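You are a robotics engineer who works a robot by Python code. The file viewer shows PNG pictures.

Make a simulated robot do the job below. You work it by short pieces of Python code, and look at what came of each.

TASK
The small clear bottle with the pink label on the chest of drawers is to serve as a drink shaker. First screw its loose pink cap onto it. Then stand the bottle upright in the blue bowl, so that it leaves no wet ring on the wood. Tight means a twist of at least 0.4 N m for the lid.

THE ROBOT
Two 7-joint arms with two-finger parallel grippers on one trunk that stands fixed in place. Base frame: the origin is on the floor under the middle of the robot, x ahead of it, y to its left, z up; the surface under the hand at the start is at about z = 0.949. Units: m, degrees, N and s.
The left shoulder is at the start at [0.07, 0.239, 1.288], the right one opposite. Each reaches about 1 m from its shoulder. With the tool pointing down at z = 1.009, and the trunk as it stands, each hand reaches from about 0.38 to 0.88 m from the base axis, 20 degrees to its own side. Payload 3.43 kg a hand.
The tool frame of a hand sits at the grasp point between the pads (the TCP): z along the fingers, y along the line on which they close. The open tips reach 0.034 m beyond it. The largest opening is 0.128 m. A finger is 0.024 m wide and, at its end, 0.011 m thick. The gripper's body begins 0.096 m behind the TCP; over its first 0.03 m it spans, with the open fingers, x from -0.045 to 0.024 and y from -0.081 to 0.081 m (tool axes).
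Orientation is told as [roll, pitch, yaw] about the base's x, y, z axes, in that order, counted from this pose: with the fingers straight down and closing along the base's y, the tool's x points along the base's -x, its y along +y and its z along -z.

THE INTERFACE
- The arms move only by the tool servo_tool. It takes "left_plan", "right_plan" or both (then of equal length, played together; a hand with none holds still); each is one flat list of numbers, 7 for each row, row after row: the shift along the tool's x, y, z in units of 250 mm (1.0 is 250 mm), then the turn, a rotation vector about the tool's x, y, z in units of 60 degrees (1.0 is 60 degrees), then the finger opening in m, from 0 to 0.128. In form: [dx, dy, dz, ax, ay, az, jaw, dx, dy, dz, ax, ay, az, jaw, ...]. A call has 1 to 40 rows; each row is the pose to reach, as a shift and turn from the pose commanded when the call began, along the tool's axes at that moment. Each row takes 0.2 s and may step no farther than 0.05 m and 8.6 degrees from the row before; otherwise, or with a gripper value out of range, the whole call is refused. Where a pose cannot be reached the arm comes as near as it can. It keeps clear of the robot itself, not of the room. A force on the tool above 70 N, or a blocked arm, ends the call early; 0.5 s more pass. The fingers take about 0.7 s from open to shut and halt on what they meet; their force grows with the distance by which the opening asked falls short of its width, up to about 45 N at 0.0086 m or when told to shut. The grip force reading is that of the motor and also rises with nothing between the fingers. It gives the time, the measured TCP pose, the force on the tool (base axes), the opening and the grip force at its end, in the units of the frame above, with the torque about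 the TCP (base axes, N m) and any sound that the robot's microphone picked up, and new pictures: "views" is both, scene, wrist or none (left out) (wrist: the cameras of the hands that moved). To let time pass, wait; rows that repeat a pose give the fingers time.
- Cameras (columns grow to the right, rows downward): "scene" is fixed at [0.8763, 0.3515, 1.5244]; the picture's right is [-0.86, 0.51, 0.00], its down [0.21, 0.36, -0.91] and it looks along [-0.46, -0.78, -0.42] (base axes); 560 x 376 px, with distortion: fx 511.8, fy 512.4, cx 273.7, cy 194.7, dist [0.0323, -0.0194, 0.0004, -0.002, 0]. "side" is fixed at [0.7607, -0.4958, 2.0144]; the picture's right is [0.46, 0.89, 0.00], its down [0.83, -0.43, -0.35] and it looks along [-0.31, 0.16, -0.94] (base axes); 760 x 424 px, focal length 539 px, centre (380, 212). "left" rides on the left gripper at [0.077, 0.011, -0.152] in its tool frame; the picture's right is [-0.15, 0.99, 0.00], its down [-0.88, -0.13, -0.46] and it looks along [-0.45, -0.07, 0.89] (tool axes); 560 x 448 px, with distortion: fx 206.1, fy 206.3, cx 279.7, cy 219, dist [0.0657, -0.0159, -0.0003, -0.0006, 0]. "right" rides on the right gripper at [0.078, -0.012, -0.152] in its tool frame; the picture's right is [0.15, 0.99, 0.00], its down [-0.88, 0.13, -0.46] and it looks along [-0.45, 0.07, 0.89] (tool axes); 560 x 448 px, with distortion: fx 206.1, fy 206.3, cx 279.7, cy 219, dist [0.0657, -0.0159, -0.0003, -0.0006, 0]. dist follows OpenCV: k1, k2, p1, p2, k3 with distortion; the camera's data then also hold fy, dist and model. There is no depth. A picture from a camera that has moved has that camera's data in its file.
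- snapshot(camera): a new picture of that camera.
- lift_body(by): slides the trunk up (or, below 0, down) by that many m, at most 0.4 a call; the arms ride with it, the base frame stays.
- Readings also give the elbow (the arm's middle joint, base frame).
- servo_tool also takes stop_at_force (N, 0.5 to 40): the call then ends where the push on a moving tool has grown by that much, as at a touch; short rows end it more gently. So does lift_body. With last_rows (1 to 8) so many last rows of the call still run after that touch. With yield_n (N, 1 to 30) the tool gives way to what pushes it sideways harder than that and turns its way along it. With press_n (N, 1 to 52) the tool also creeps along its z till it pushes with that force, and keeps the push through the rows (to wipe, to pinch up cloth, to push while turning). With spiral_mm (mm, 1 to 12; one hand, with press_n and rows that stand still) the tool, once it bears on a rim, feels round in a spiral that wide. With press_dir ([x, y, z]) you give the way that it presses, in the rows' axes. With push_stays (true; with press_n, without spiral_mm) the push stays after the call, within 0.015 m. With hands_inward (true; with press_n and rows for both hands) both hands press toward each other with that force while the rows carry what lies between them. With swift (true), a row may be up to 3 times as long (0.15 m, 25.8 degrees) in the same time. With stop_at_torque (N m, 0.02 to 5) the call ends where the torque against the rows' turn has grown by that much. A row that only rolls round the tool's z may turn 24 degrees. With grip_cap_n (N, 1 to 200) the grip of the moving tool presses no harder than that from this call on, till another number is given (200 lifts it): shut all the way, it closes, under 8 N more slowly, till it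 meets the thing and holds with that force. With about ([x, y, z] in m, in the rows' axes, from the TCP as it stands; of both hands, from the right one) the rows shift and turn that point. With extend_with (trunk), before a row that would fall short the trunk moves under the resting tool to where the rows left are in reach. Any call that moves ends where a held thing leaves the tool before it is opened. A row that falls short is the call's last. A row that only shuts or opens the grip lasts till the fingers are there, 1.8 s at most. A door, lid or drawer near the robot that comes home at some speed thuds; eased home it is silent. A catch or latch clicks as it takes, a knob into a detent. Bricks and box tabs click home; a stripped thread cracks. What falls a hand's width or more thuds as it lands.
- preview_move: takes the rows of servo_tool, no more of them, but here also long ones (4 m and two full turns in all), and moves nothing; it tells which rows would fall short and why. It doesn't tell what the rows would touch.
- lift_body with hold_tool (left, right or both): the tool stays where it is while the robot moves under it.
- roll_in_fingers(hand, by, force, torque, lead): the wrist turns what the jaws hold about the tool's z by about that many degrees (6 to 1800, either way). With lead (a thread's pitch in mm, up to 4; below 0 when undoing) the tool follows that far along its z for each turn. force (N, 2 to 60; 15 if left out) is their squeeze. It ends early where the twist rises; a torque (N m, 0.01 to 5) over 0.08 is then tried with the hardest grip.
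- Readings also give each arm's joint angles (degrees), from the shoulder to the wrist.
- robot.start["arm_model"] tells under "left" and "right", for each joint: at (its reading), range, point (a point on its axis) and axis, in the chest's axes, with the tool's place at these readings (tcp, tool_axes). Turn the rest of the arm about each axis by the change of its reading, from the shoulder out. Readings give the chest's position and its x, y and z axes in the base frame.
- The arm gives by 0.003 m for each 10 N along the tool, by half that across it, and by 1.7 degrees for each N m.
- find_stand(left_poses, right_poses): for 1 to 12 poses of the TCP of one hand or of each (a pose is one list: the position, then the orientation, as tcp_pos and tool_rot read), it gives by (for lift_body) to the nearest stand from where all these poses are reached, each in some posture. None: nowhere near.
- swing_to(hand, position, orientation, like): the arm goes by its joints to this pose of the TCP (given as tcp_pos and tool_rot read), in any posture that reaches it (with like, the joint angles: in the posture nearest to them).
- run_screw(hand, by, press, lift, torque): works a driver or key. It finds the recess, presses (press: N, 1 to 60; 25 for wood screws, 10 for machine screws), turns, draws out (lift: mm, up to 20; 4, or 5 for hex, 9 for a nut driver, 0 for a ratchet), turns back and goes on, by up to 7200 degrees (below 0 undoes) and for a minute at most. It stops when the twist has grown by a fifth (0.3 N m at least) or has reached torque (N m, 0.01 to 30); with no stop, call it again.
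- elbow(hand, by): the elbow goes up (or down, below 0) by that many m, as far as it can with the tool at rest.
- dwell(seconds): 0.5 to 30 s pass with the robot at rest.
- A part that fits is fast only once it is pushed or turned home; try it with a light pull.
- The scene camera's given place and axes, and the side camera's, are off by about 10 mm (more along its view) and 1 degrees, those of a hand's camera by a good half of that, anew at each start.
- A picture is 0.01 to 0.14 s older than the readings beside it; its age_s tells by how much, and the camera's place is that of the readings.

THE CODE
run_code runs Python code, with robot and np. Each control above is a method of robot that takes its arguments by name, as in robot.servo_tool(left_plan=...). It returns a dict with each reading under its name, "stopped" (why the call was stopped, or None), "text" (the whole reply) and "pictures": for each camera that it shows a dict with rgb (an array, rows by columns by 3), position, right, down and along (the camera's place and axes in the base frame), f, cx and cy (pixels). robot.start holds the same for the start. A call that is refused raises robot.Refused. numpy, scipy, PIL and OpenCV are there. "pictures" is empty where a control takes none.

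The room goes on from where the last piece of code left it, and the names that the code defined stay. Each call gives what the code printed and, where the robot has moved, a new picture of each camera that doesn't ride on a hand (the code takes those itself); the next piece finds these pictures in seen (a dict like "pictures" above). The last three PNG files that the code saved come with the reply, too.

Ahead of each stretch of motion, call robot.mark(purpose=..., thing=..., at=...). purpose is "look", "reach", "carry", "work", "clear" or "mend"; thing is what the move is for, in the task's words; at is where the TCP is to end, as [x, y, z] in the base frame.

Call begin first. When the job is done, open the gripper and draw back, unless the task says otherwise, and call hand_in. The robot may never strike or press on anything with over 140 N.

Request:
begin()

```text
The code runs in /workdir/runs/start0.
time: 0.0
left_tcp_pos: [0.4423, -0.0161, 1.3721]
left_tool_rot: [0.0, 0.0, 0.1]
left_force: [0.9, -0.4, 0.0]
left_wrist_torque: [-0.01, 0.02, -0.01]
left_gripper_width: 0.1279
left_finger_force: 0.1
left_joint angles: [120.4, 13.6, -75.6, 99.4, -56.4, 104.2, -86.0]
left_elbow: [0.4311, 0.3096, 1.51]
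right_tcp_pos: [0.444, -0.6062, 1.3594]
right_tool_rot: [0.0, 0.1, 0.0]
right_force: [-0.4, 0.1, -0.1]
right_wrist_torque: [0.0, 0.0, 0.0]
right_gripper_width: 0.1283
right_finger_force: 0.1
right_joint angles: [109.6, 4.8, 62.7, 86.9, 70.1, 115.1, 79.0]
right_elbow: [0.4651, -0.3058, 1.4438]
trunk travel left (down, up): [-0.768, 0.172]
chest position: [0.0049, -0.0017, 1.2878]
chest axes: [[1.0, 0.0002, -0.0041], [-0.0002, 1.0, 0.0011], [0.0041, -0.0011, 1.0]]
at 0 s; pictures: scene, side
```

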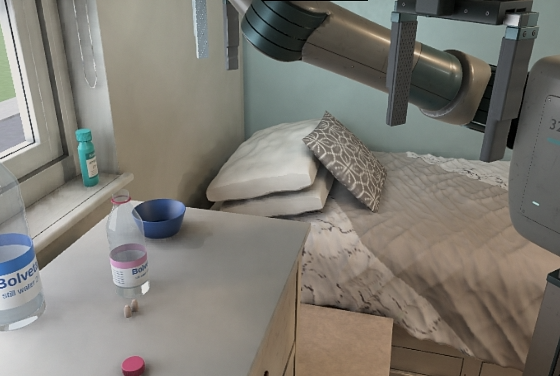

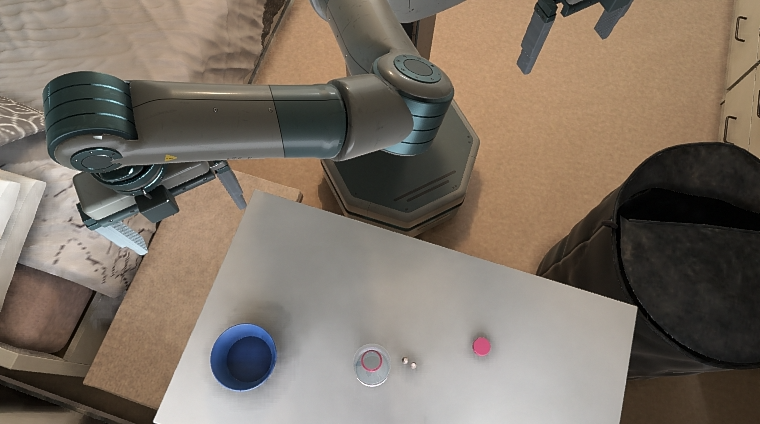

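```python
from PIL import Image
import cv2
print(robot.start.keys())
print(robot.start['arm_model'])
P={}
for c in ['scene','side','left','right']:
    r=robot.snapshot(camera=c)
    P[c]=r['pictures'][c]
    print(c,{k:v for k,v in P[c].items() if k!='rgb'})
def crop(p,box,s,name):
    im=Image.fromarray(p['rgb']).crop(box)
    im=im.resize((int(im.width*s),int(im.height*s)),Image.BICUBIC); im.save(name)
crop(P['scene'],(0,150,240,376),4,'a.png')
crop(P['side'],(190,290,520,424),4,'b.png')
im=np.hstack([P['left']['rgb'],P['right']['rgb']]); Image.fromarray(im).save('c.png')
```

```text
dict_keys(['stopped', 'text', 'time', 'left_tcp_pos', 'left_tool_rot', 'left_force', 'left_wrist_torque', 'left_gripper_width', 'left_finger_force', 'left_joint angles', 'left_elbow', 'right_tcp_pos', 'right_tool_rot', 'right_force', 'right_wrist_torque', 'right_gripper_width', 'right_finger_force', 'right_joint angles', 'right_elbow', 'trunk travel left (down, up)', 'chest position', 'chest axes', 'pictures', 'arm_model'])
{'left': {'at': [120.44, 13.61, -75.56, 99.38, -56.36, 104.2, -86.0], 'range': [[-66.0, 170.0], [-23.0, 147.0], [-147.0, 147.0], [2.0, 144.0], [-164.0, 164.0], [-115.0, 115.0], [-172.0, 172.0]], 'point': [[0.0647, 0.1647, 0.0004], [0.0647, 0.2409, 0.0004], [0.1721, 0.2712, 0.0641], [0.4251, 0.3112, 0.2235], [0.445, 0.2097, 0.2678], [0.4293, -0.0116, 0.3243], [0.4297, -0.0117, 0.2693]], 'axis': [[0.0, -1.0, 0.0011], [-0.5102, 0.001, 0.8601], [-0.8359, -0.2358, -0.4956], [0.5445, -0.2433, -0.8027], [0.0684, 0.9667, -0.2467], [0.9976, -0.0687, 0.0075], [-0.0074, 0.0019, 1.0]], 'slides': [False, False, False, False, False, False, False], 'tcp': [0.4311, -0.012, 0.0883], 'tool_axes': [[-1.0, -0.0012, -0.0074], [-0.0011, 1.0, -0.0019], [0.0074, -0.0019, -1.0]]}, 'right': {'at':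 [109.58, 4.79, 62.69, 86.93, 70.06, 115.12, 79.03], 'range': [[-66.0, 170.0], [-23.0, 147.0], [-147.0, 147.0], [2.0, 144.0], [-164.0, 164.0], [-115.0, 115.0], [-172.0, 172.0]], 'point': [[0.0647, -0.1618, 0.0008], [0.0647, -0.238, 0.0009], [0.1852, -0.2487, 0.0443], [0.459, -0.3025, 0.159], [0.4711, -0.3993, 0.2151], [0.4311, -0.6026, 0.3124], [0.4315, -0.6027, 0.2574]], 'axis': [[0.0, -1.0, 0.0011], [0.339, -0.0011, -0.9408], [0.9375, -0.0831, 0.3379], [0.2652, -0.4582, -0.8484], [-0.1748, -0.8881, 0.4251], [0.9818, -0.1897, 0.0074], [0.0071, -0.0021, -1.0]], 'slides': [False, False, False, False, False, False, False], 'tcp': [0.4328, -0.6031, 0.0764], 'tool_axes': [[-1.0, -0.0006, -0.0071], [-0.0006, 1.0, -0.0021], [0.0071, -0.0021, -1.0]]}}
scene {'position': array([0.8763, 0.3515, 1.5244]), 'right': array([-0.8613,  0.5082,  0.    ]), 'down': array([ 0.212 ,  0.3593, -0.9088]), 'along': array([-0.4619, -0.7827, -0.4171]), 'f': 511.8, 'cx': 273.7, 'cy': 194.7, 'fy': 512.4, 'dist': array([ 0.0323, -0.0194,  0.0004, -0.002 ,  0.    ]), 'model': 'radial', 'age_s': 0.037}
side {'position': array([ 0.7607, -0.4958,  2.0144]), 'right': array([0.4606, 0.8876, 0.    ]), 'down': array([ 0.8323, -0.4318, -0.3477]), 'along': array([-0.3086,  0.1601, -0.9376]), 'f': 538.8, 'cx': 380.0, 'cy': 212.0, 'age_s': 0.025}
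left {'position': array([ 0.3649, -0.0039,  1.524 ]), 'right': array([ 0.1453,  0.9894, -0.001 ]), 'down': array([ 0.8812, -0.1289,  0.4549]), 'along': array([ 0.45  , -0.0669, -0.8905]), 'f': 206.1, 'cx': 279.7, 'cy': 219.0, 'fy': 206.3, 'dist': array([ 0.0657, -0.0159, -0.0003, -0.0006,  0.    ]), 'model': 'radial', 'age_s': 0.029}
right {'position': array([ 0.3673, -0.6205,  1.511 ]), 'right': array([-1.477e-01,  9.890e-01,  9.000e-04]), 'down': array([0.8808, 0.1311, 0.4549]), 'along': array([ 0.4498,  0.068 , -0.8906]), 'f': 206.1, 'cx': 279.7, 'cy': 219.0, 'fy': 206.3, 'dist': array([ 0.0657, -0.0159, -0.0003, -0.0006,  0.    ]), 'model': 'radial', 'age_s': 0.045}
at 0 s; pictures: a.png, b.png, c.png
```

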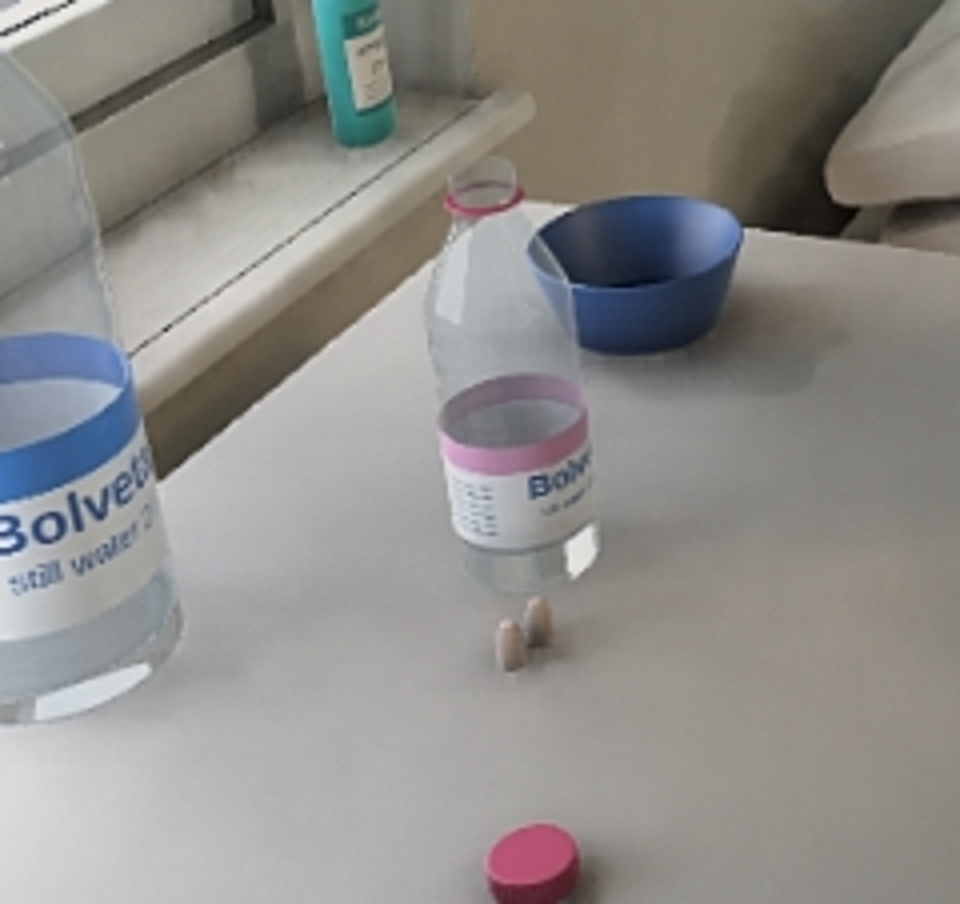

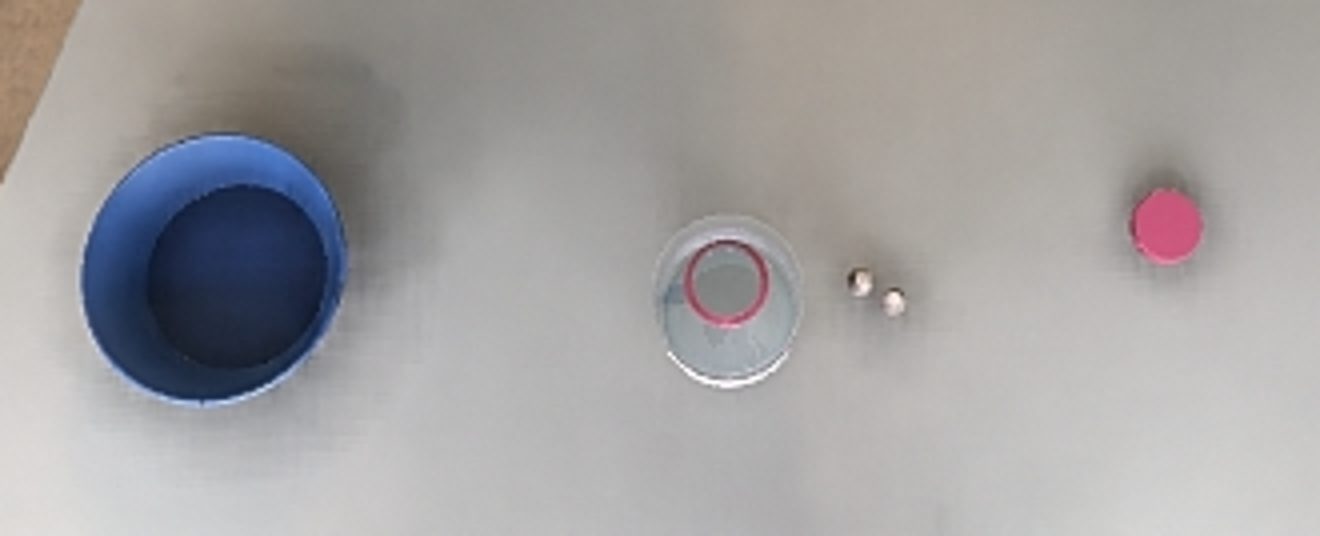

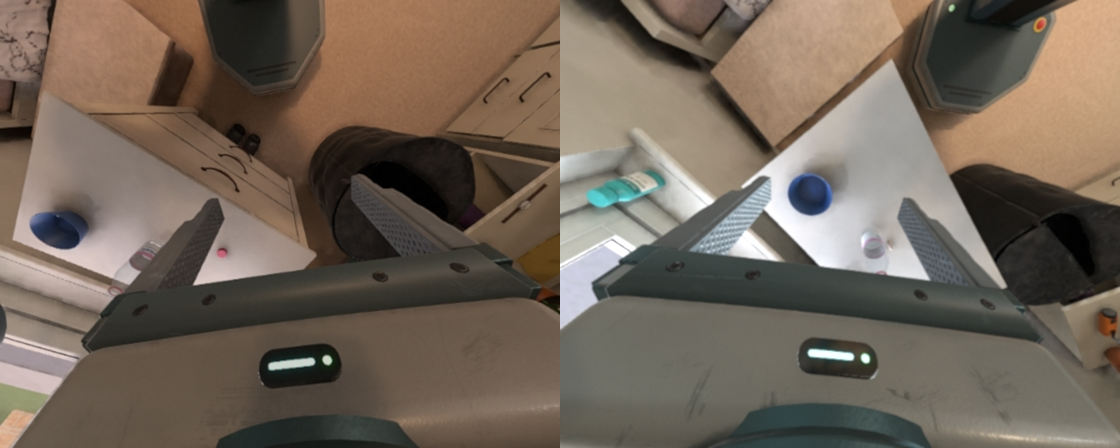

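```python
from scipy.spatial.transform import Rotation as Rot
from scipy.optimize import least_squares
np.set_printoptions(precision=4,suppress=True,linewidth=160)
def Kd(p):
    K=np.array([[p['f'],0,p['cx']],[0,p.get('fy',p['f']),p['cy']],[0,0,1.]])
    return K,np.array(p.get('dist',np.zeros(5)),float)
def Rc(p): return np.array([p['right'],p['down'],p['along']],float)
def ray(p,u,v):
    K,d=Kd(p); x=cv2.undistortPoints(np.array([[[u,v]]],float),K,d)[0,0]
    w=Rc(p).T@np.array([x[0],x[1],1]); return np.array(p['position'],float),w/np.linalg.norm(w)
def onz(p,u,v,z):
    o,w=ray(p,u,v); return o+w*(z-o[2])/w[2]
def proj(p,X):
    X=np.atleast_2d(X).astype(float); K,d=Kd(p)
    Xc=(X-p['position'])@Rc(p).T
    return cv2.projectPoints(Xc,np.zeros(3),np.zeros(3),K,d)[0][:,0]
def tri(obs):
    A=np.zeros((3,3));b=np.zeros(3);rs=[]
    for p,u,v in obs:
        o,w=ray(p,u,v);M=np.eye(3)-np.outer(w,w);A+=M;b+=M@o;rs.append((o,M))
    X=np.linalg.solve(A,b); return X,[round(float(np.linalg.norm(M@(X-o))),4) for o,M in rs]
S,D=P['scene'],P['side']
print('ring',tri([(S,484/4,150+201/4),(D,190+727/4,290+283/4)]))
print('cap top',tri([(S,533/4,150+855/4),(D,190+1168/4,290+226/4)]))
print('bowl rim',tri([(S,636/4,150+242/4),(D,190+214/4,290+269/4)]))
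print('bowl bottom',onz(D,190+238/4,290+276/4,0.953))
print('plug1',tri([(S,538/4,150+600/4),(D,190+860/4,290+281/4)]))
print('plug2',tri([(S,510/4,150+622/4),(D,190+894/4,290+301/4)]))
for uv in [(254,192),(637,307),(622,424),(154,420)]: print(uv,onz(D,*uv,0.949))
print('corner',tri([(S,310,222),(D,254,192)]))
print('bigbottle',onz(S,10,320,0.949),onz(S,45,308,0.949))
print('bottle base',onz(S,133,290,0.949))
crop(P['left'],(0,170,280,320),4,'a.png')
crop(P['right'],(200,140,400,290),5,'b.png')
crop(P['scene'],(0,0,560,376),2,'c.png')
```

```text
ring (array([ 0.6919, -0.4735,  1.1457]), [0.0035, 0.0035])
cap top (array([ 0.7502, -0.2716,  0.9695]), [0.0035, 0.0035])
bowl rim (array([ 0.5684, -0.673 ,  1.0095]), [0.0035, 0.0035])
bowl bottom [ 0.5622 -0.6733  0.953 ]
plug1 (array([ 0.7054, -0.4137,  0.9793]), [0.0031, 0.0031])
plug2 (array([ 0.7205, -0.404 ,  0.9796]), [0.003, 0.003])
(254, 192) [ 0.2454 -0.532   0.949 ]
(637, 307) [0.8224 0.0453 0.949 ]
(622, 424) [ 0.9846 -0.1102  0.949 ]
(154, 420) [ 0.5813 -0.8724  0.949 ]
corner (array([ 0.2525, -0.5323,  0.9592]), [0.002, 0.002])
bigbottle [ 0.9016 -0.5109  0.949 ] [ 0.8443 -0.5158  0.949 ]
bottle base [ 0.6923 -0.4892  0.949 ]
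at 0 s; pictures: a.png, b.png, c.png
```

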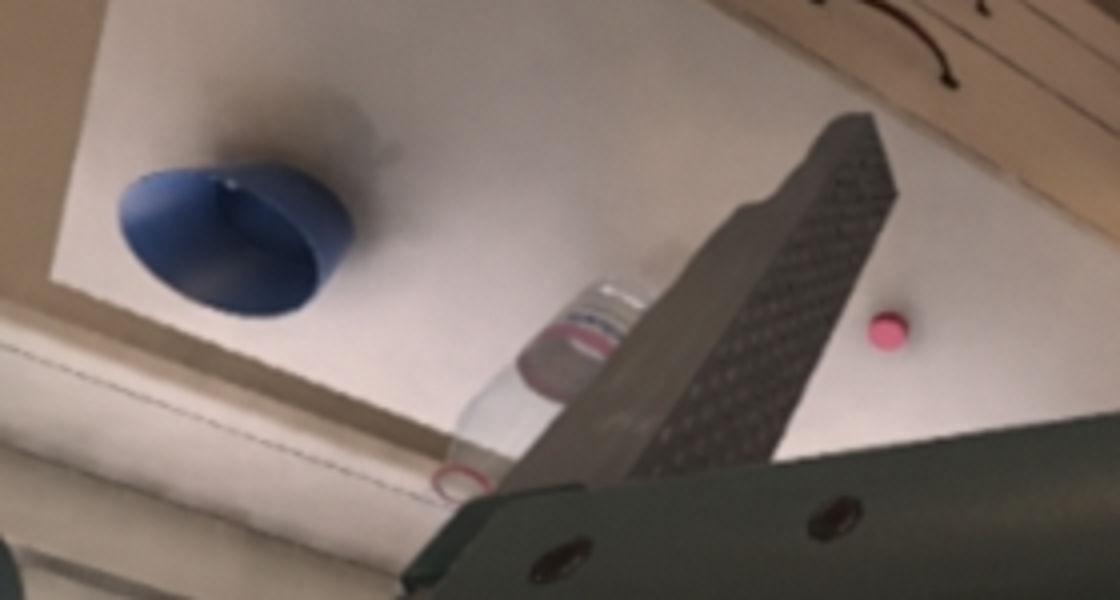

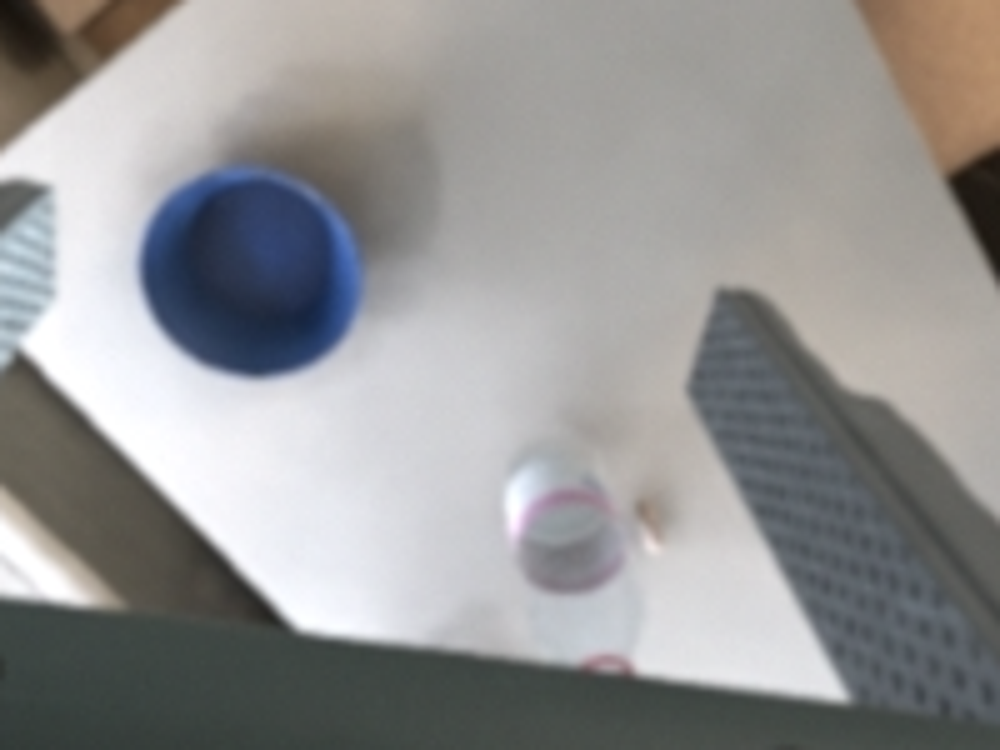

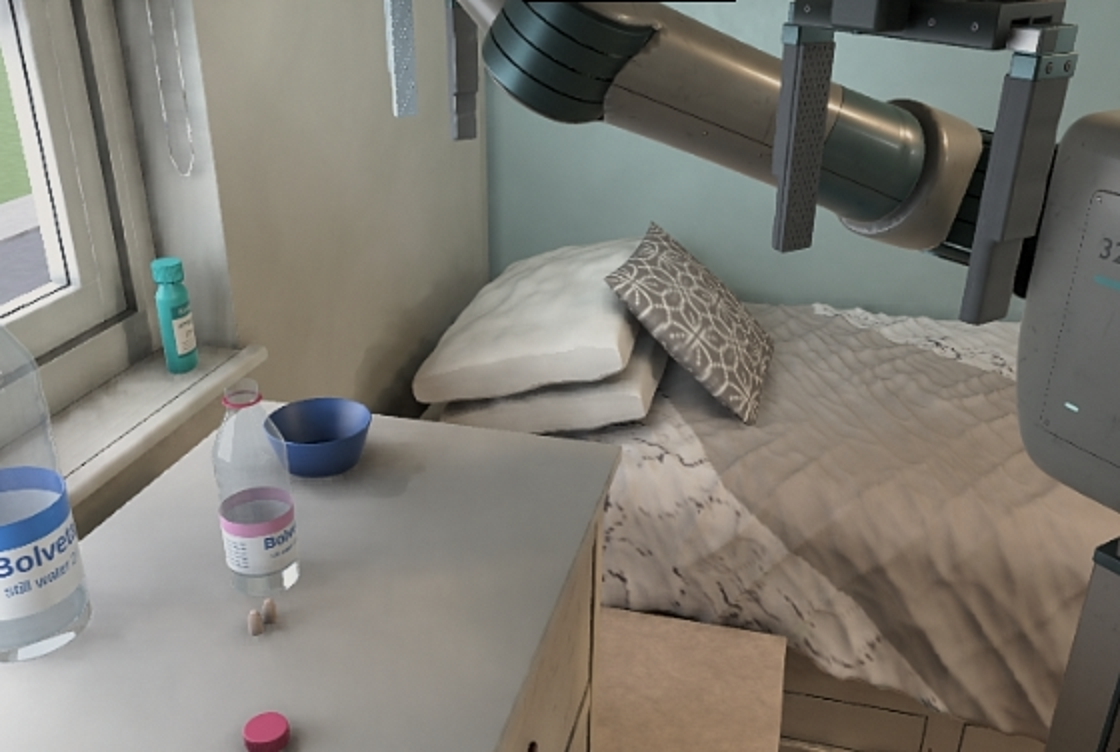

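```python
from scipy.spatial.transform import Slerp
from scipy.interpolate import CubicSpline, PchipInterpolator
R0=np.diag([-1.,1,-1])
def rpy2R(a): return Rot.from_euler('xyz',a,degrees=True).as_matrix()@R0
def R2rpy(R): return Rot.from_matrix(R@R0.T).as_euler('xyz',degrees=True)
def pose(r,h): return np.array(r[h+'_tcp_pos'],float),rpy2R(r[h+'_tool_rot'])
def rows(p0,Ra,ps,Rs,jaws):
    out=[]
    for p,R,j in zip(ps,Rs,jaws):
        out+=list(Ra.T@(np.array(p)-p0)/0.25)+list(Rot.from_matrix(Ra.T@R).as_rotvec(degrees=True)/60)+[float(j)]
    return [float(x) for x in out]
def ease(n,a=0.25):
    t=(np.arange(2000)+.5)/2000; v=np.minimum(1,np.minimum(t,1-t)/a); s=np.r_[0,np.cumsum(v)]; s/=s[-1]
    return np.interp(np.arange(1,n+1)/n,np.linspace(0,1,2001),s)
def bez(pts,s):
    from math import comb
    pts=np.array(pts,float);n=len(pts)-1;t=np.linspace(0,1,500)
    B=sum(comb(n,i)*(t**i*(1-t)**(n-i))[:,None]*pts[i] for i in range(n+1))
    L=np.r_[0,np.cumsum(np.linalg.norm(np.diff(B,axis=0),axis=1))];L/=max(L[-1],1e-9)
    return np.array([np.interp(s,L,B[:,k]) for k in range(3)]).T
def slerp(Ra,Rb,s): return Slerp([0,1],Rot.from_matrix([Ra,Rb]))(np.clip(s,0,1)).as_matrix()
def steps(p0,Ra,ps,Rs):
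    ps=np.vstack([p0,ps]);Rs=[Ra]+list(Rs)
    return np.linalg.norm(np.diff(ps,axis=0),axis=1).max(),max(np.degrees(Rot.from_matrix(a.T@b).magnitude()) for a,b in zip(Rs,Rs[1:]))
AM=robot.start['arm_model']
def fk(h,q,r=robot.start):
    m=AM[h];T=np.eye(4);pts=[]
    for a,p,ax,qq in zip(m['at'],m['point'],m['axis'],q):
        pts.append((T@np.r_[p,1])[:3])
        ax=np.array(ax)/np.linalg.norm(ax);R=Rot.from_rotvec(ax*np.radians(qq-a)).as_matrix();M=np.eye(4);M[:3,:3]=R;M[:3,3]=p-R@p;T=T@M
    C=np.array(r['chest axes']).T;c=np.array(r['chest position'])
    return c+C@(T@np.r_[m['tcp'],1])[:3],C@T[:3,:3]@np.array(m['tool_axes']).T,np.array([c+C@p for p in pts])
def track(h,q,ps,Rs):
    q=np.array(q,float);rg=np.array(AM[h]['range']);out=[]
    for p,R in zip(ps,Rs):
        q0=np.clip(q,rg[:,0]+.01,rg[:,1]-.01)
        def f(q):
            a,b,_=fk(h,q);return np.r_[(a-p)*1000,Rot.from_matrix(b@R.T).as_rotvec(degrees=True)*3,(q-q0)*0.05]
        s=least_squares(f,q0,bounds=(rg[:,0],rg[:,1]));q=s.x;out.append((q.copy(),np.linalg.norm(s.fun[:6]),fk(h,q)[2][3]))
    return out
def sideR(yaw,pitch,top=True):
    y,p=np.radians([yaw,pitch]);z=np.array([np.cos(y)*np.cos(p),np.sin(y)*np.cos(p),-np.sin(p)])
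    x=np.array([0,0,1.])-z*z[2];x/=np.linalg.norm(x)
    if not top:x=-x
    return np.array([x,np.cross(z,x),z]).T
st=robot.start
pr,Rr=pose(st,'right');pl,Rl=pose(st,'left')
n=20;s=ease(n)
ps=bez([pr,[0.6,-0.42,1.36],[0.75,-0.272,1.3],[0.75,-0.272,1.07]],s);Rs=[rpy2R([0,0,110*k]) for k in s]
print(steps(pr,Rr,ps,Rs))
r=robot.preview_move(right_plan=rows(pr,Rr,ps,Rs,[0.07]*n));print(r)
for o in track('right',st['right_joint angles'],ps,Rs)[::3]: print(o[0].round(),round(o[1],2),o[2])
for top in (True,False):
    Rg=sideR(-49,15,top)
    n=24;s=ease(n)
    ps=bez([pl,[0.5,-0.15,1.15],[0.55,-0.31,1.1],[0.692,-0.474,1.04]],s);Rs=slerp(Rl,Rg,s*1.2)
    print(steps(pl,Rl,ps,Rs),R2rpy(Rg))
    r=robot.preview_move(left_plan=rows(pl,Rl,ps,Rs,[0.11]*n));print(r['text'])
    for o in track('left',st['left_joint angles'],ps,Rs)[2::3]: print(o[0].round(),round(o[1],2),o[2])
    print(robot.find_stand(left_poses=[[0.692,-0.474,1.04]+list(R2rpy(Rg))],right_poses=[[0.75,-0.272,0.986,0,0,110],[0.692,-0.474,1.22,0,0,170],[0.692,-0.474,1.27,0,0,0],[0.565,-0.673,1.27,0,0,0]])['text'])
```

```text
(np.float64(0.0406274514487174), np.float64(7.333333333333343))
{'stopped': None, 'text': 'right hand would fall short: row 16, 17, 18, 19, 20 (row 16: the arm would meet the other arm; short by 0.011 m and 2.0 degrees; another posture of the arm reaches the last pose; with extend_with the robot looks for a place from which the rows are in reach)', 'right hand would fall short': 'row 16, 17, 18, 19, 20 (row 16: the arm would meet the other arm; short by 0.011 m and 2.0 degrees; another posture of the arm reaches the last pose; with extend_with the robot looks for a place from which the rows are in reach)', 'pictures': {}}
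[109.   4.  63.  86.  70. 115.  80.] 0.0 [ 0.4656 -0.3016  1.4433]
[109.  -2.  65.  86.  71. 115.  75.] 0.0 [ 0.4706 -0.255   1.4419]
[108. -12.  70.  83.  74. 115.  69.] 0.0 [ 0.4707 -0.1806  1.4307]
[105. -19.  74.  76.  80. 114.  64.] 0.0 [ 0.4676 -0.1295  1.4069]
[100. -23.  78.  68.  87. 108.  56.] 0.0 [ 0.4687 -0.1016  1.3677]
[ 86. -23.  65.  65. 104. 109.  43.] 0.03 [ 0.4754 -0.0995  1.2702]
[ 79. -23.  63.  65. 109. 106.  34.] 0.0 [ 0.4712 -0.099   1.2281]
(np.float64(0.03545794379404152), np.float64(9.43383912222709)) [  0.  75. 131.]
left hand would fall short: row 22, 23, 24 (row 22: joint 2 at its end (1 is at the shoulder); short by 0.016 m and 0.0 degrees; no clear posture reaches the last pose from here; with extend_with the robot looks for a place from which the rows are in reach)
[118.  14. -77. 100. -58.  99. -82.] 0.0 [0.4415 0.3119 1.4906]
[110.  16. -79. 104. -64.  83. -66.] 0.01 [0.4634 0.3256 1.4366]
[100.  16. -83. 108. -79.  60. -43.] 0.02 [0.4835 0.3276 1.362 ]
[  87.   12.  -85.  107. -109.   46.   -9.] 0.04 [0.4952 0.2944 1.2678]
[  67.    1.  -77.   99. -145.   48.   20.] 0.03 [0.4671 0.2142 1.1271]
[  59.  -13.  -73.   77. -164.   43.   41.] 21.69 [0.4274 0.1115 1.0874]
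[  69.  -23.  -86.   52. -164.   28.   56.] 16.39 [0.4263 0.0419 1.1523]
[  68.  -23.  -86.   49. -164.   22.   56.] 29.11 [0.4253 0.0419 1.1497]
by: None
(np.float64(0.03545794379404152), np.float64(5.841399341575435)) [ -0. -75. -49.]
left hand would fall short: row 17, 18, 19, 20, 21, 22, 23, 24 (row 17: joint 5 at its end (1 is at the shoulder); short by 0.024 m and 4.0 degrees; no clear posture reaches the last pose from here; with extend_with the robot looks for a place from which the rows are in reach)
[119.  13. -76. 102. -62. 101. -87.] 0.0 [0.4389 0.3036 1.4981]
[114.  11. -79. 110. -77.  91. -86.] 0.01 [0.4569 0.287  1.468 ]
[ 108.    6.  -86.  115. -102.   81.  -84.] 0.01 [0.4781 0.2485 1.4209]
[ 100.   -1.  -95.  112. -129.   73.  -83.] 0.01 [0.491  0.2007 1.3623]
[  92.   -7. -103.  100. -154.   61.  -85.] 0.01 [0.4907 0.154  1.2959]
[  71.  -12.  -87.   77. -164.   42. -119.] 21.78 [0.4591 0.1169 1.1542]
[  69.  -23.  -86.   52. -164.   28. -124.] 16.42 [0.4264 0.0419 1.1525]
[  68.  -23.  -86.   49. -164.   22. -124.] 29.12 [0.4252 0.0419 1.1496]
by: None
at 0 s; pictures: scene, side
```

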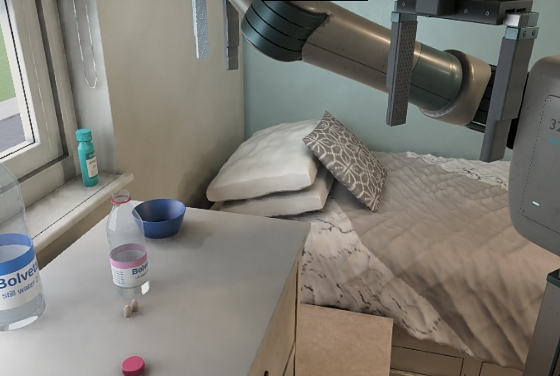

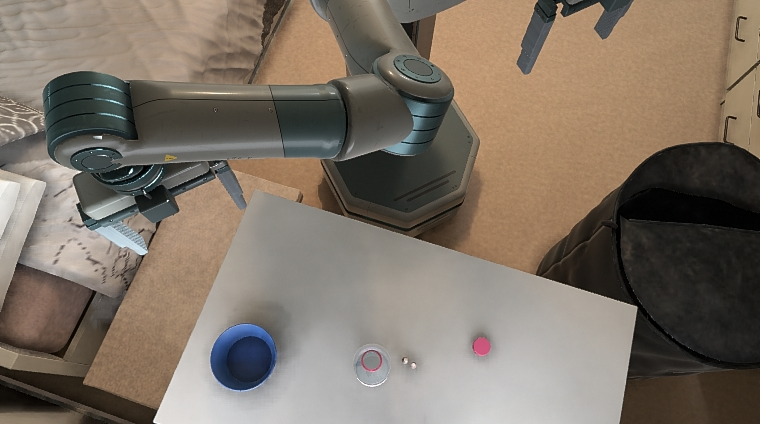

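```python
L,Rt=P['left'],P['right']
print('ring',tri([(S,484/4,150+201/4),(D,190+727/4,290+283/4),(L,462/4,170+485/4),(Rt,200+606/5,140+672/5)]))
print('ring hands',tri([(L,462/4,170+485/4),(Rt,200+606/5,140+672/5)]),onz(L,462/4,170+485/4,1.14),onz(Rt,200+606/5,140+672/5,1.14))
print('cap',onz(L,888/4,170+333/4,0.965))
print('bowl',onz(L,235/4,170+243/4,1.003),onz(Rt,200+252/5,140+270/5,1.003))
B=np.array([0.692,-0.474])
rg=np.array(AM['left']['range'])
for dz in (0,-0.06,-0.1,-0.14):
  for yaw,pit in [(-55,12),(-60,12),(-60,18),(-64,12)]:
    Rg=sideR(yaw,pit);best=None
    for short in np.arange(-0.01,0.04,0.002):
        p=np.r_[B,1.06]-Rg[:,2]*short-[0,0,dz]
        o=track('left',[80,-22,-88,45,-130,15,20],[p],[Rg])[0]
        if o[1]<0.3: best=(round(short,3),o[0].round());break
    print(dz,yaw,pit,best)
for dz in (-0.1,-0.14):
  for name,p in [('cap',[0.75,-0.272,0.986]),('hover',[0.75,-0.272,1.1]),('bot',[0.692,-0.474,1.22]),('lift',[0.692,-0.474,1.27]),('bowl',[0.565,-0.673,1.27])]:
    o=track('right',[120,20,-20,50,-20,80,-150],[np.array(p)-[0,0,dz]],[rpy2R([0,0,210])])[0]
    print(dz,name,o[0].round(),round(o[1],2),o[2]+[0,0,dz])
Rg=sideR(-60,12)
for short in (0.0,0.006,0.012,0.018):
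    print(short,robot.find_stand(left_poses=[list(np.r_[B,1.06]-Rg[:,2]*short)+list(R2rpy(Rg))],right_poses=[[0.75,-0.272,0.986,0,0,110],[0.692,-0.474,1.22,0,0,170],[0.692,-0.474,1.27,0,0,0],[0.565,-0.673,1.27,0,0,0]])['text'])
```

```text
ring (array([ 0.6932, -0.4706,  1.1381]), [0.0083, 0.0057, 0.0113, 0.0067])
ring hands (array([ 0.7014, -0.4688,  1.1267]), [0.005, 0.005]) [ 0.6965 -0.4569  1.14  ] [ 0.6834 -0.4754  1.14  ]
cap [ 0.7454 -0.2529  0.965 ]
bowl [ 0.5758 -0.6554  1.003 ] [ 0.563  -0.6678  1.003 ]
0 -55 12 None
0 -60 12 (np.float64(0.018), array([  63.,  -23.,  -75.,   48., -154.,   15.,   30.]))
0 -60 18 (np.float64(0.018), array([  71.,  -23.,  -85.,   48., -145.,   19.,   35.]))
0 -64 12 (np.float64(0.014), array([  69.,  -23.,  -85.,   44., -135.,    8.,   22.]))
-0.06 -55 12 None
-0.06 -60 12 (np.float64(0.01), array([  71.,  -23.,  -78.,   50., -151.,   18.,   35.]))
-0.06 -60 18 (np.float64(0.012), array([  77.,  -23.,  -86.,   50., -139.,   21.,   36.]))
-0.06 -64 12 (np.float64(0.008), array([  74.,  -23.,  -83.,   47., -133.,   13.,   23.]))
-0.1 -55 12 (np.float64(0.012), array([  74.,  -23.,  -78.,   55., -161.,   27.,   50.]))
-0.1 -60 12 (np.float64(0.006), array([  76.,  -23.,  -80.,   51., -147.,   20.,   39.]))
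-0.1 -60 18 (np.float64(0.01), array([  81.,  -23.,  -85.,   51., -135.,   23.,   35.]))
-0.1 -64 12 (np.float64(0.004), array([  78.,  -23.,  -83.,   48., -130.,   14.,   24.]))
-0.14 -55 12 (np.float64(0.01), array([  79.,  -23.,  -79.,   55., -156.,   28.,   50.]))
-0.14 -60 12 (np.float64(0.004), array([  81.,  -23.,  -81.,   51., -143.,   21.,   39.]))
-0.14 -60 18 (np.float64(0.01), array([  84.,  -23.,  -82.,   51., -131.,   26.,   32.]))
-0.14 -64 12 (np.float64(0.002), array([  82.,  -23.,  -83.,   48., -126.,   16.,   24.]))
-0.1 cap [ 81. -23.  64.  65. 108. 106. -67.] 0.19 [ 0.4725 -0.0991  1.1368]
-0.1 hover [ 97. -23.  78.  60.  92. 106. -67.] 0.11 [ 0.4726 -0.1016  1.2448]
-0.1 bot [110.  -4.  81.  52.  80. 110. -82.] 0.12 [ 0.4728 -0.2456  1.3367]
-0.1 lift [114.  -0.  81.  43.  79. 113. -77.] 0.17 [ 0.459  -0.2717  1.3671]
-0.1 bowl [118.  17.  79.  46.  71. 110. -98.] 0.13 [ 0.421  -0.393   1.3823]
-0.14 cap [ 85. -23.  66.  64. 104. 108. -68.] 0.18 [ 0.4753 -0.0996  1.127 ]
-0.14 hover [102. -22.  81.  56.  88. 107. -66.] 0.11 [ 0.4697 -0.1106  1.2371]
-0.14 bot [113.  -1.  81.  45.  79. 113. -78.] 0.15 [ 0.4622 -0.2656  1.321 ]
-0.14 lift [119.   4.  86.  31.  75. 115. -70.] 0.33 [ 0.4403 -0.3045  1.3556]
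-0.14 bowl [122.  20.  78.  36.  71. 114. -93.] 0.21 [ 0.3983 -0.4165  1.3611]
0.0 by: None
0.006 by: None
0.012 by: None
0.018 by: 0.0
at 0 s; pictures: scene, side
```

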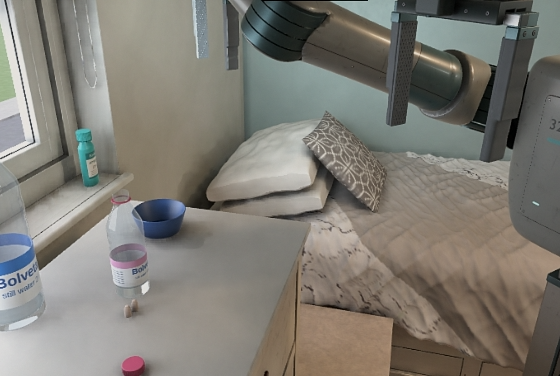

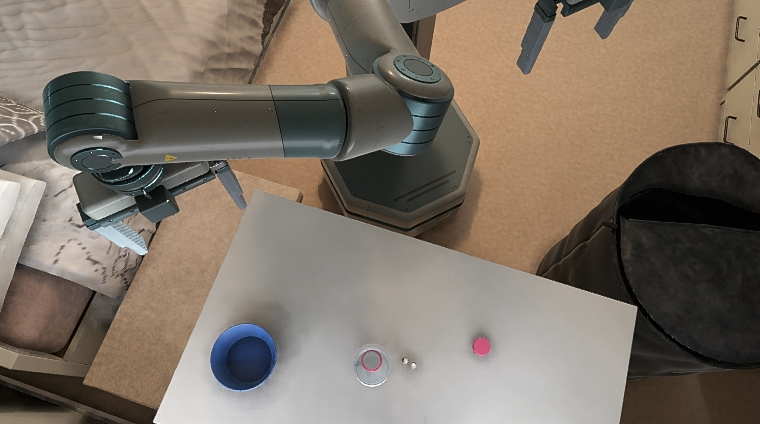

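```python
for yaw in (-60,-63):
  Rg=sideR(yaw,12)
  for short in (0.0,0.005,0.008,0.012,0.015):
    print(yaw,short,robot.find_stand(left_poses=[list(np.r_[B,1.06]-Rg[:,2]*short)+list(R2rpy(Rg))])['text'])
def ikdown(p,q3,q7,dz=0,r=robot.start):
    rg=np.array(AM['right']['range'])
    def f(q):
        a,b,_=fk('right',q,r);return np.r_[(a+[0,0,dz]-p)*1000,(b[:,2]-[0,0,-1])*200,q[2]-q3,q[6]-q7]
    s=least_squares(f,[120,15,q3,50,0,80,q7],bounds=(rg[:,0],rg[:,1]));a,b,pts=fk('right',s.x,r)
    return s.x,R2rpy(b),pts[3]+[0,0,dz],np.linalg.norm(s.fun)
for q3 in (140,120,100,60,0,-60,-100,-140):
  for name,p in [('hover',[0.75,-0.272,1.1]),('cap',[0.75,-0.272,0.986]),('bot',[0.692,-0.474,1.2]),('bowl',[0.565,-0.673,1.27])]:
    q,e,el,err=ikdown(np.array(p),q3,-150,-0.1);print(q3,name,q.round(),e.round(),el,round(err,1))
```

```text
-60 0.0 by: -0.2
-60 0.005 by: -0.1
-60 0.008 by: -0.1
-60 0.012 by: -0.1
-60 0.015 by: -0.1
-63 0.0 by: -0.1
-63 0.005 by: -0.1
-63 0.008 by: -0.1
-63 0.012 by: -0.1
-63 0.015 by: -0.1
140 hover [ 122.  -15.  140.   60.   42.   77. -150.] [  0.  -0. -55.] [ 0.4387 -0.1512  1.3896] 0.0
140 cap [ 114.  -16.  140.   65.   47.   66. -150.] [  0.  -0. -59.] [ 0.4604 -0.1401  1.3365] 0.0
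140 bot [ 131.    4.  140.   55.   27.   83. -150.] [  0.  -0. -65.] [ 0.4069 -0.2926  1.4491] 0.0
140 bowl [ 142.   25.  140.   46.    8.   90. -150.] [  0.  -0. -75.] [ 0.3247 -0.4376  1.4718] 0.0
120 hover [ 115.  -20.  120.   60.   59.   85. -150.] [  0.  -0. -62.] [ 0.4495 -0.1173  1.3474] 0.0
120 cap [ 107.  -22.  120.   65.   66.   76. -150.] [  0.  -0. -66.] [ 0.4645 -0.1035  1.2889] 0.0
120 bot [ 124.   -1.  120.   55.   46.   90. -150.] [  0.  -0. -74.] [ 0.4336 -0.2568  1.416 ] 0.0
120 bowl [ 135.   19.  120.   46.   30.   94. -150.] [  0.  -0. -85.] [ 0.3602 -0.4086  1.4559] 0.0
100 hover [ 107.  -23.  100.   60.   75.   95. -150.] [ -0.   0. -66.] [ 0.4611 -0.1018  1.2996] 0.6
100 cap [  99.  -23.  103.   61.   78.   87. -150.] [ -1.   1. -67.] [ 0.473  -0.1015  1.2417] 8.5
100 bot [ 116.   -4.  100.   55.   64.   99. -150.] [  0.  -0. -80.] [ 0.4582 -0.2383  1.3716] 0.0
100 bowl [ 127.   17.  100.   46.   50.  100. -150.] [  0.  -0. -93.] [ 0.3939 -0.3928  1.4249] 0.0
60 hover [  90.  -20.   60.   60.  106.  115. -150.] [  0.  -0. -66.] [ 0.4811 -0.1166  1.2017] 0.4
60 cap [  79.  -22.   60.   65.  111.  108. -150.] [  0.  -0. -67.] [ 0.4726 -0.1035  1.1271] 0.0
60 bot [ 102.   -4.   67.   56.   93.  115. -150.] [  0.  -1. -84.] [ 0.4872 -0.2431  1.2894] 8.1
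60 bowl [ 113.   17.   67.   48.   84.  115. -150.] [   1.   -1. -101.] [ 0.4337 -0.3959  1.3546] 7.7
0 hover [  84.  -21.   49.   64.  113.  115. -150.] [  2.  -6. -65.] [ 0.4789 -0.1103  1.1674] 54.6
0 cap [  70.  -17.   38.   67.  129.  115. -150.] [  1.  -5. -60.] [ 0.4681 -0.1308  1.0696] 42.5
0 bot [  97.   -5.   58.   62.   99.  115. -150.] [  3.  -6. -86.] [ 0.4935 -0.2302  1.2583] 63.1
0 bowl [ 108.   16.   58.   54.   91.  115. -150.] [   3.   -6. -105.] [ 0.4505 -0.3825  1.3267] 62.5
-60 hover [  90.   26.  -60.   60. -106.  115. -150.] [ 0. -0.  0.] [ 0.4676 -0.4012  1.2017] 0.4
-60 cap [  79.   28.  -60.   65. -110.  108. -150.] [ 0. -0.  1.] [ 0.4576 -0.4149  1.13  ] 0.0
-60 bot [ 105.   45.  -74.   58.  -95.  115. -150.] [  1.  -2. -16.] [ 0.3843 -0.5176  1.2798] 17.2
-60 bowl [ 125.   61.  -93.   55.  -93.  115. -150.] [  4.  -6. -38.] [ 0.2641 -0.5996  1.3197] 42.1
-100 hover [ 107.   29. -100.   60.  -76.   96. -150.] [ 0. -0.  1.] [ 0.4467 -0.4159  1.2951] 0.0
-100 cap [  98.   31. -100.   65.  -82.   87. -150.] [ 0. -0.  4.] [ 0.4517 -0.431   1.2333] 0.0
-100 bot [ 116.   43. -100.   55.  -79.  107. -150.] [  0.  -0. -18.] [ 0.3728 -0.5092  1.3299] 0.0
-100 bowl [ 131.   57. -108.   48.  -85.  115. -150.] [  1.  -2. -41.] [ 0.272  -0.5825  1.35  ] 10.6
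-140 hover [ 122.   20. -140.   60.  -45.   78. -150.] [ 0. -0. -9.] [ 0.4296 -0.3691  1.3839] 0.0
-140 cap [ 114.   22. -140.   65.  -50.   67. -150.] [ 0. -0. -6.] [ 0.4492 -0.3811  1.3315] 0.0
-140 bot [ 131.   36. -140.   55.  -52.   92. -150.] [  0.  -0. -25.] [ 0.3553 -0.4771  1.4041] 0.0
-140 bowl [ 142.   51. -140.   46.  -65.  107. -150.] [  0.  -0. -45.] [ 0.2655 -0.5604  1.3966] 0.0
at 0 s; pictures: scene, side
```

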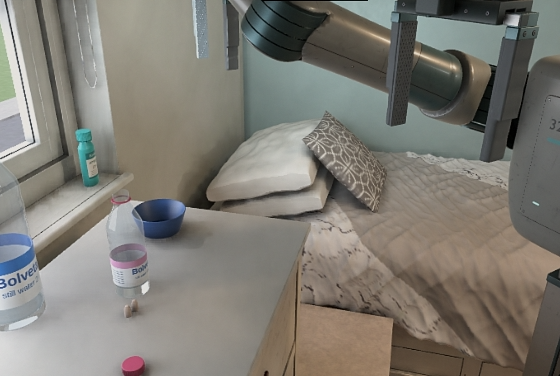

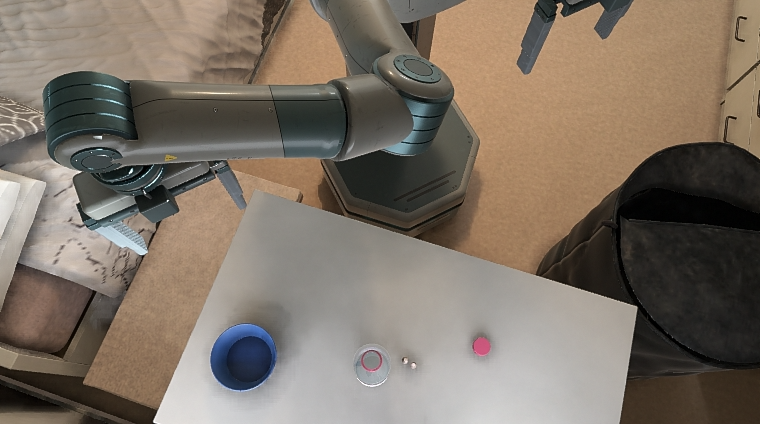

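```python
def seq(waitp,frac,capxy=(0.749,-0.265),off=0.1):
    Rg=sideR(-62,12);g=np.r_[B,1.06]-Rg[:,2]*0.012
    o=np.array([0,0,off])
    Rw=slerp(Rl,Rg,np.array([frac]))[0]
    s=np.arange(1,11)/10
    rp=list(bez([pr,np.array([0.6,-0.4,1.27])+o,np.r_[capxy,1.22]+o,np.r_[capxy,1.06]+o],s));rR=[rpy2R([0,0,150*k]) for k in s]
    sl=np.clip(s*1.2,0,1)
    lp=list(bez([pl,np.array(waitp)+o],sl));lR=list(slerp(Rl,Rw,sl))
    for z in (1.02,0.986):
        rp.append(np.r_[capxy,z]+o);rR.append(rR[-1]);lp.append(lp[-1]);lR.append(lR[-1])
    rp+=list(bez([rp[-1],np.r_[capxy,1.24]+o,np.r_[0.72,-0.37,1.24]+o,np.r_[B,1.22]+o],s));rR+=[rpy2R([0,0,150+130*k]) for k in s]
    lp+=[lp[-1]]*10;lR+=[lR[-1]]*10
    lp+=list(bez([lp[-1],g-Rg[:,2]*0.3+o,g-Rg[:,2]*0.15+o,g+o],s));lR+=list(slerp(Rw,Rg,s*2))
    rp+=[rp[-1]]*10;rR+=[rR[-1]]*10
    for k in range(6):
        rp.append(np.r_[B,1.185]+o);rR.append(rpy2R([0,0,280-60*k]));lp.append(lp[-1]);lR.append(lR[-1])
    n=len(rp)
    r=robot.preview_move(left_plan=rows(pl,Rl,lp,lR,[0.1]*n),right_plan=rows(pr,Rr,rp,rR,[0.06]*n))
    print(waitp,frac,r['text'])
    return lp,lR
for w,f in [([0.5,0.05,1.14],1.0),([0.52,0.0,1.1],1.0),([0.55,0.08,1.12],0.7)]:
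    try: lp,lR=seq(w,f)
    except Exception as e: print(e)
for o in track('left',st['left_joint angles'],lp,lR)[1::2]: print(o[0].round(),round(o[1],2),o[2]-[0,0,0.1])
```

```text
[0.5, 0.05, 1.14] 1.0 left hand would fall short: row 24, 26, 27, 28, 29, 30, 31, 32, 33, 34, 35 (row 24: the arm would meet the other arm; short by 0.008 m and 0.0 degrees; another posture of the arm reaches the last pose; with extend_with the robot looks for a place from which the rows are in reach)
right hand would fall short: row 15, 16, 17, 18, 19, 20, 21, 22, 23, 24, 25, 26, 27, 28, 29, 30, 31, 32, 33, 34, 35 (row 15: joint 2, 7 at its end (1 is at the shoulder); short by 0.016 m and 140.0 degrees; another posture of the arm reaches the last pose; with extend_with the robot looks for a place from which the rows are in reach)
[0.52, 0.0, 1.1] 1.0 right hand would fall short: row 15, 16, 17, 18, 19, 20, 21, 22, 23, 24, 25, 26, 27, 28, 29, 30, 31, 32, 33, 34, 35 (row 15: the arm would meet the robot's body; short by 0.016 m and 145.0 degrees; another posture of the arm reaches the last pose; with extend_with the robot looks for a place from which the rows are in reach)
[0.55, 0.08, 1.12] 0.7 left hand would fall short: row 26, 27, 28, 29, 30, 31, 32, 33, 34, 35 (row 26: the arm would meet the other arm; short by 0.029 m and 4.0 degrees; another posture of the arm reaches the last pose; with extend_with the robot looks for a place from which the rows are in reach)
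right hand would fall short: row 15, 16, 17, 18, 19, 20, 21, 22, 23, 24, 25, 26, 27, 28, 29, 30, 31, 32, 33, 34, 35 (row 15: joint 2, 7 at its end (1 is at the shoulder); short by 0.016 m and 140.0 degrees; another posture of the arm reaches the last pose; with extend_with the robot looks for a place from which the rows are in reach)
[113.  23. -76. 103. -57.  93. -76.] 0.01 [0.4407 0.3797 1.353 ]
[105.  34. -76. 107. -58.  80. -68.] 0.01 [0.4288 0.4504 1.2927]
[ 97.  44. -76. 112. -59.  65. -60.] 0.01 [0.3987 0.5116 1.2339]
[ 88.  52. -76. 116. -62.  48. -51.] 0.02 [0.3576 0.558  1.1841]
[ 86.  53. -76. 117. -63.  45. -50.] 0.0 [0.3505 0.5642 1.177 ]
[ 86.  53. -76. 117. -63.  45. -50.] 0.0 [0.3505 0.5642 1.177 ]
[ 86.  53. -76. 117. -63.  45. -50.] 0.0 [0.3505 0.5642 1.177 ]
[ 86.  53. -76. 117. -63.  45. -50.] 0.0 [0.3505 0.5642 1.177 ]
[ 86.  53. -76. 117. -63.  45. -50.] 0.0 [0.3505 0.5642 1.177 ]
[ 86.  53. -76. 117. -63.  45. -50.] 0.0 [0.3505 0.5642 1.177 ]
[ 86.  53. -76. 117. -63.  45. -50.] 0.0 [0.3505 0.5642 1.177 ]
[ 84.  42. -78. 122. -98.  31.  -5.] 0.13 [0.41   0.4995 1.157 ]
[  69.   22.  -66.  120. -135.   45.   29.] 0.05 [0.4539 0.3754 1.0526]
[  64.    6.  -65.  107. -151.   48.   36.] 0.01 [0.461  0.2516 1.0114]
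[  66.   -7.  -68.   85. -151.   39.   32.] 0.02 [0.4593 0.1541 1.0285]
[  72.  -22.  -73.   52. -141.   21.   24.] 0.07 [0.4386 0.0468 1.0812]
[  72.  -22.  -73.   52. -141.   21.   24.] 0.0 [0.4386 0.0468 1.0813]
[  72.  -22.  -73.   52. -141.   21.   24.] 0.0 [0.4386 0.0468 1.0813]
[  72.  -22.  -73.   52. -141.   21.   24.] 0.0 [0.4386 0.0468 1.0813]
at 0 s; pictures: scene, side
```

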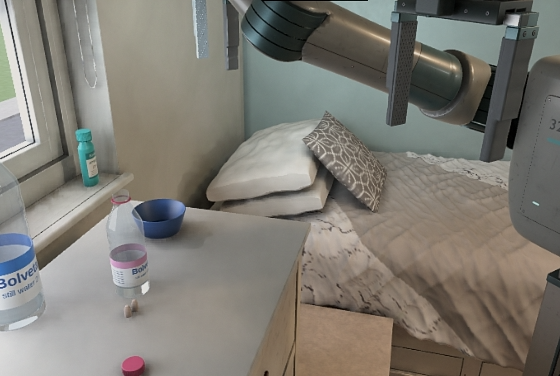

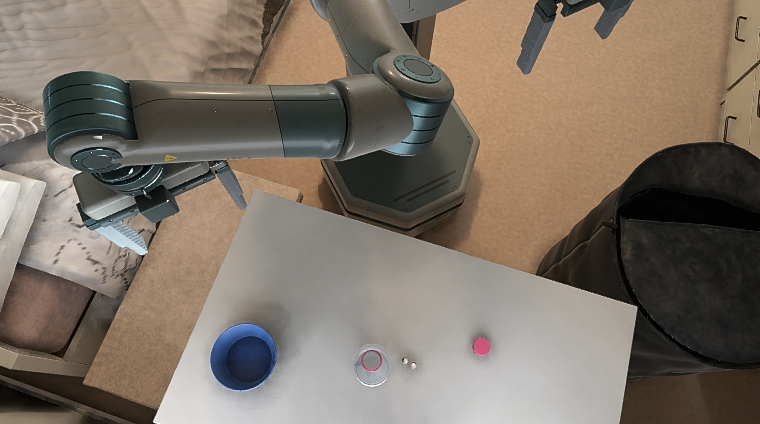

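```python
def rows(p0,Ra,ps,Rs,jaws):
    out=[];prev=np.zeros(3)
    for p,R,j in zip(ps,Rs,jaws):
        v=Rot.from_matrix(Ra.T@R).as_rotvec(degrees=True);a=np.linalg.norm(v)
        if a>1e-6:
            v=min([v+k*360*v/a for k in (-1,0,1)],key=lambda w:np.linalg.norm(w-prev))
        prev=v
        out+=list(Ra.T@(np.array(p)-p0)/0.25)+list(v/60)+[float(j)]
    return [float(x) for x in out]
for w,f in [([0.5,0.05,1.14],1.0),([0.52,0.0,1.1],1.0),([0.5,-0.06,1.09],1.0),([0.55,0.08,1.12],0.7)]:
    try: lp,lR=seq(w,f)
    except Exception as e: print(e)
```

```text
[0.5, 0.05, 1.14] 1.0 every row is in reach
[0.52, 0.0, 1.1] 1.0 every row is in reach
[0.5, -0.06, 1.09] 1.0 every row is in reach
[0.55, 0.08, 1.12] 0.7 every row is in reach
at 0 s; pictures: scene, side
```

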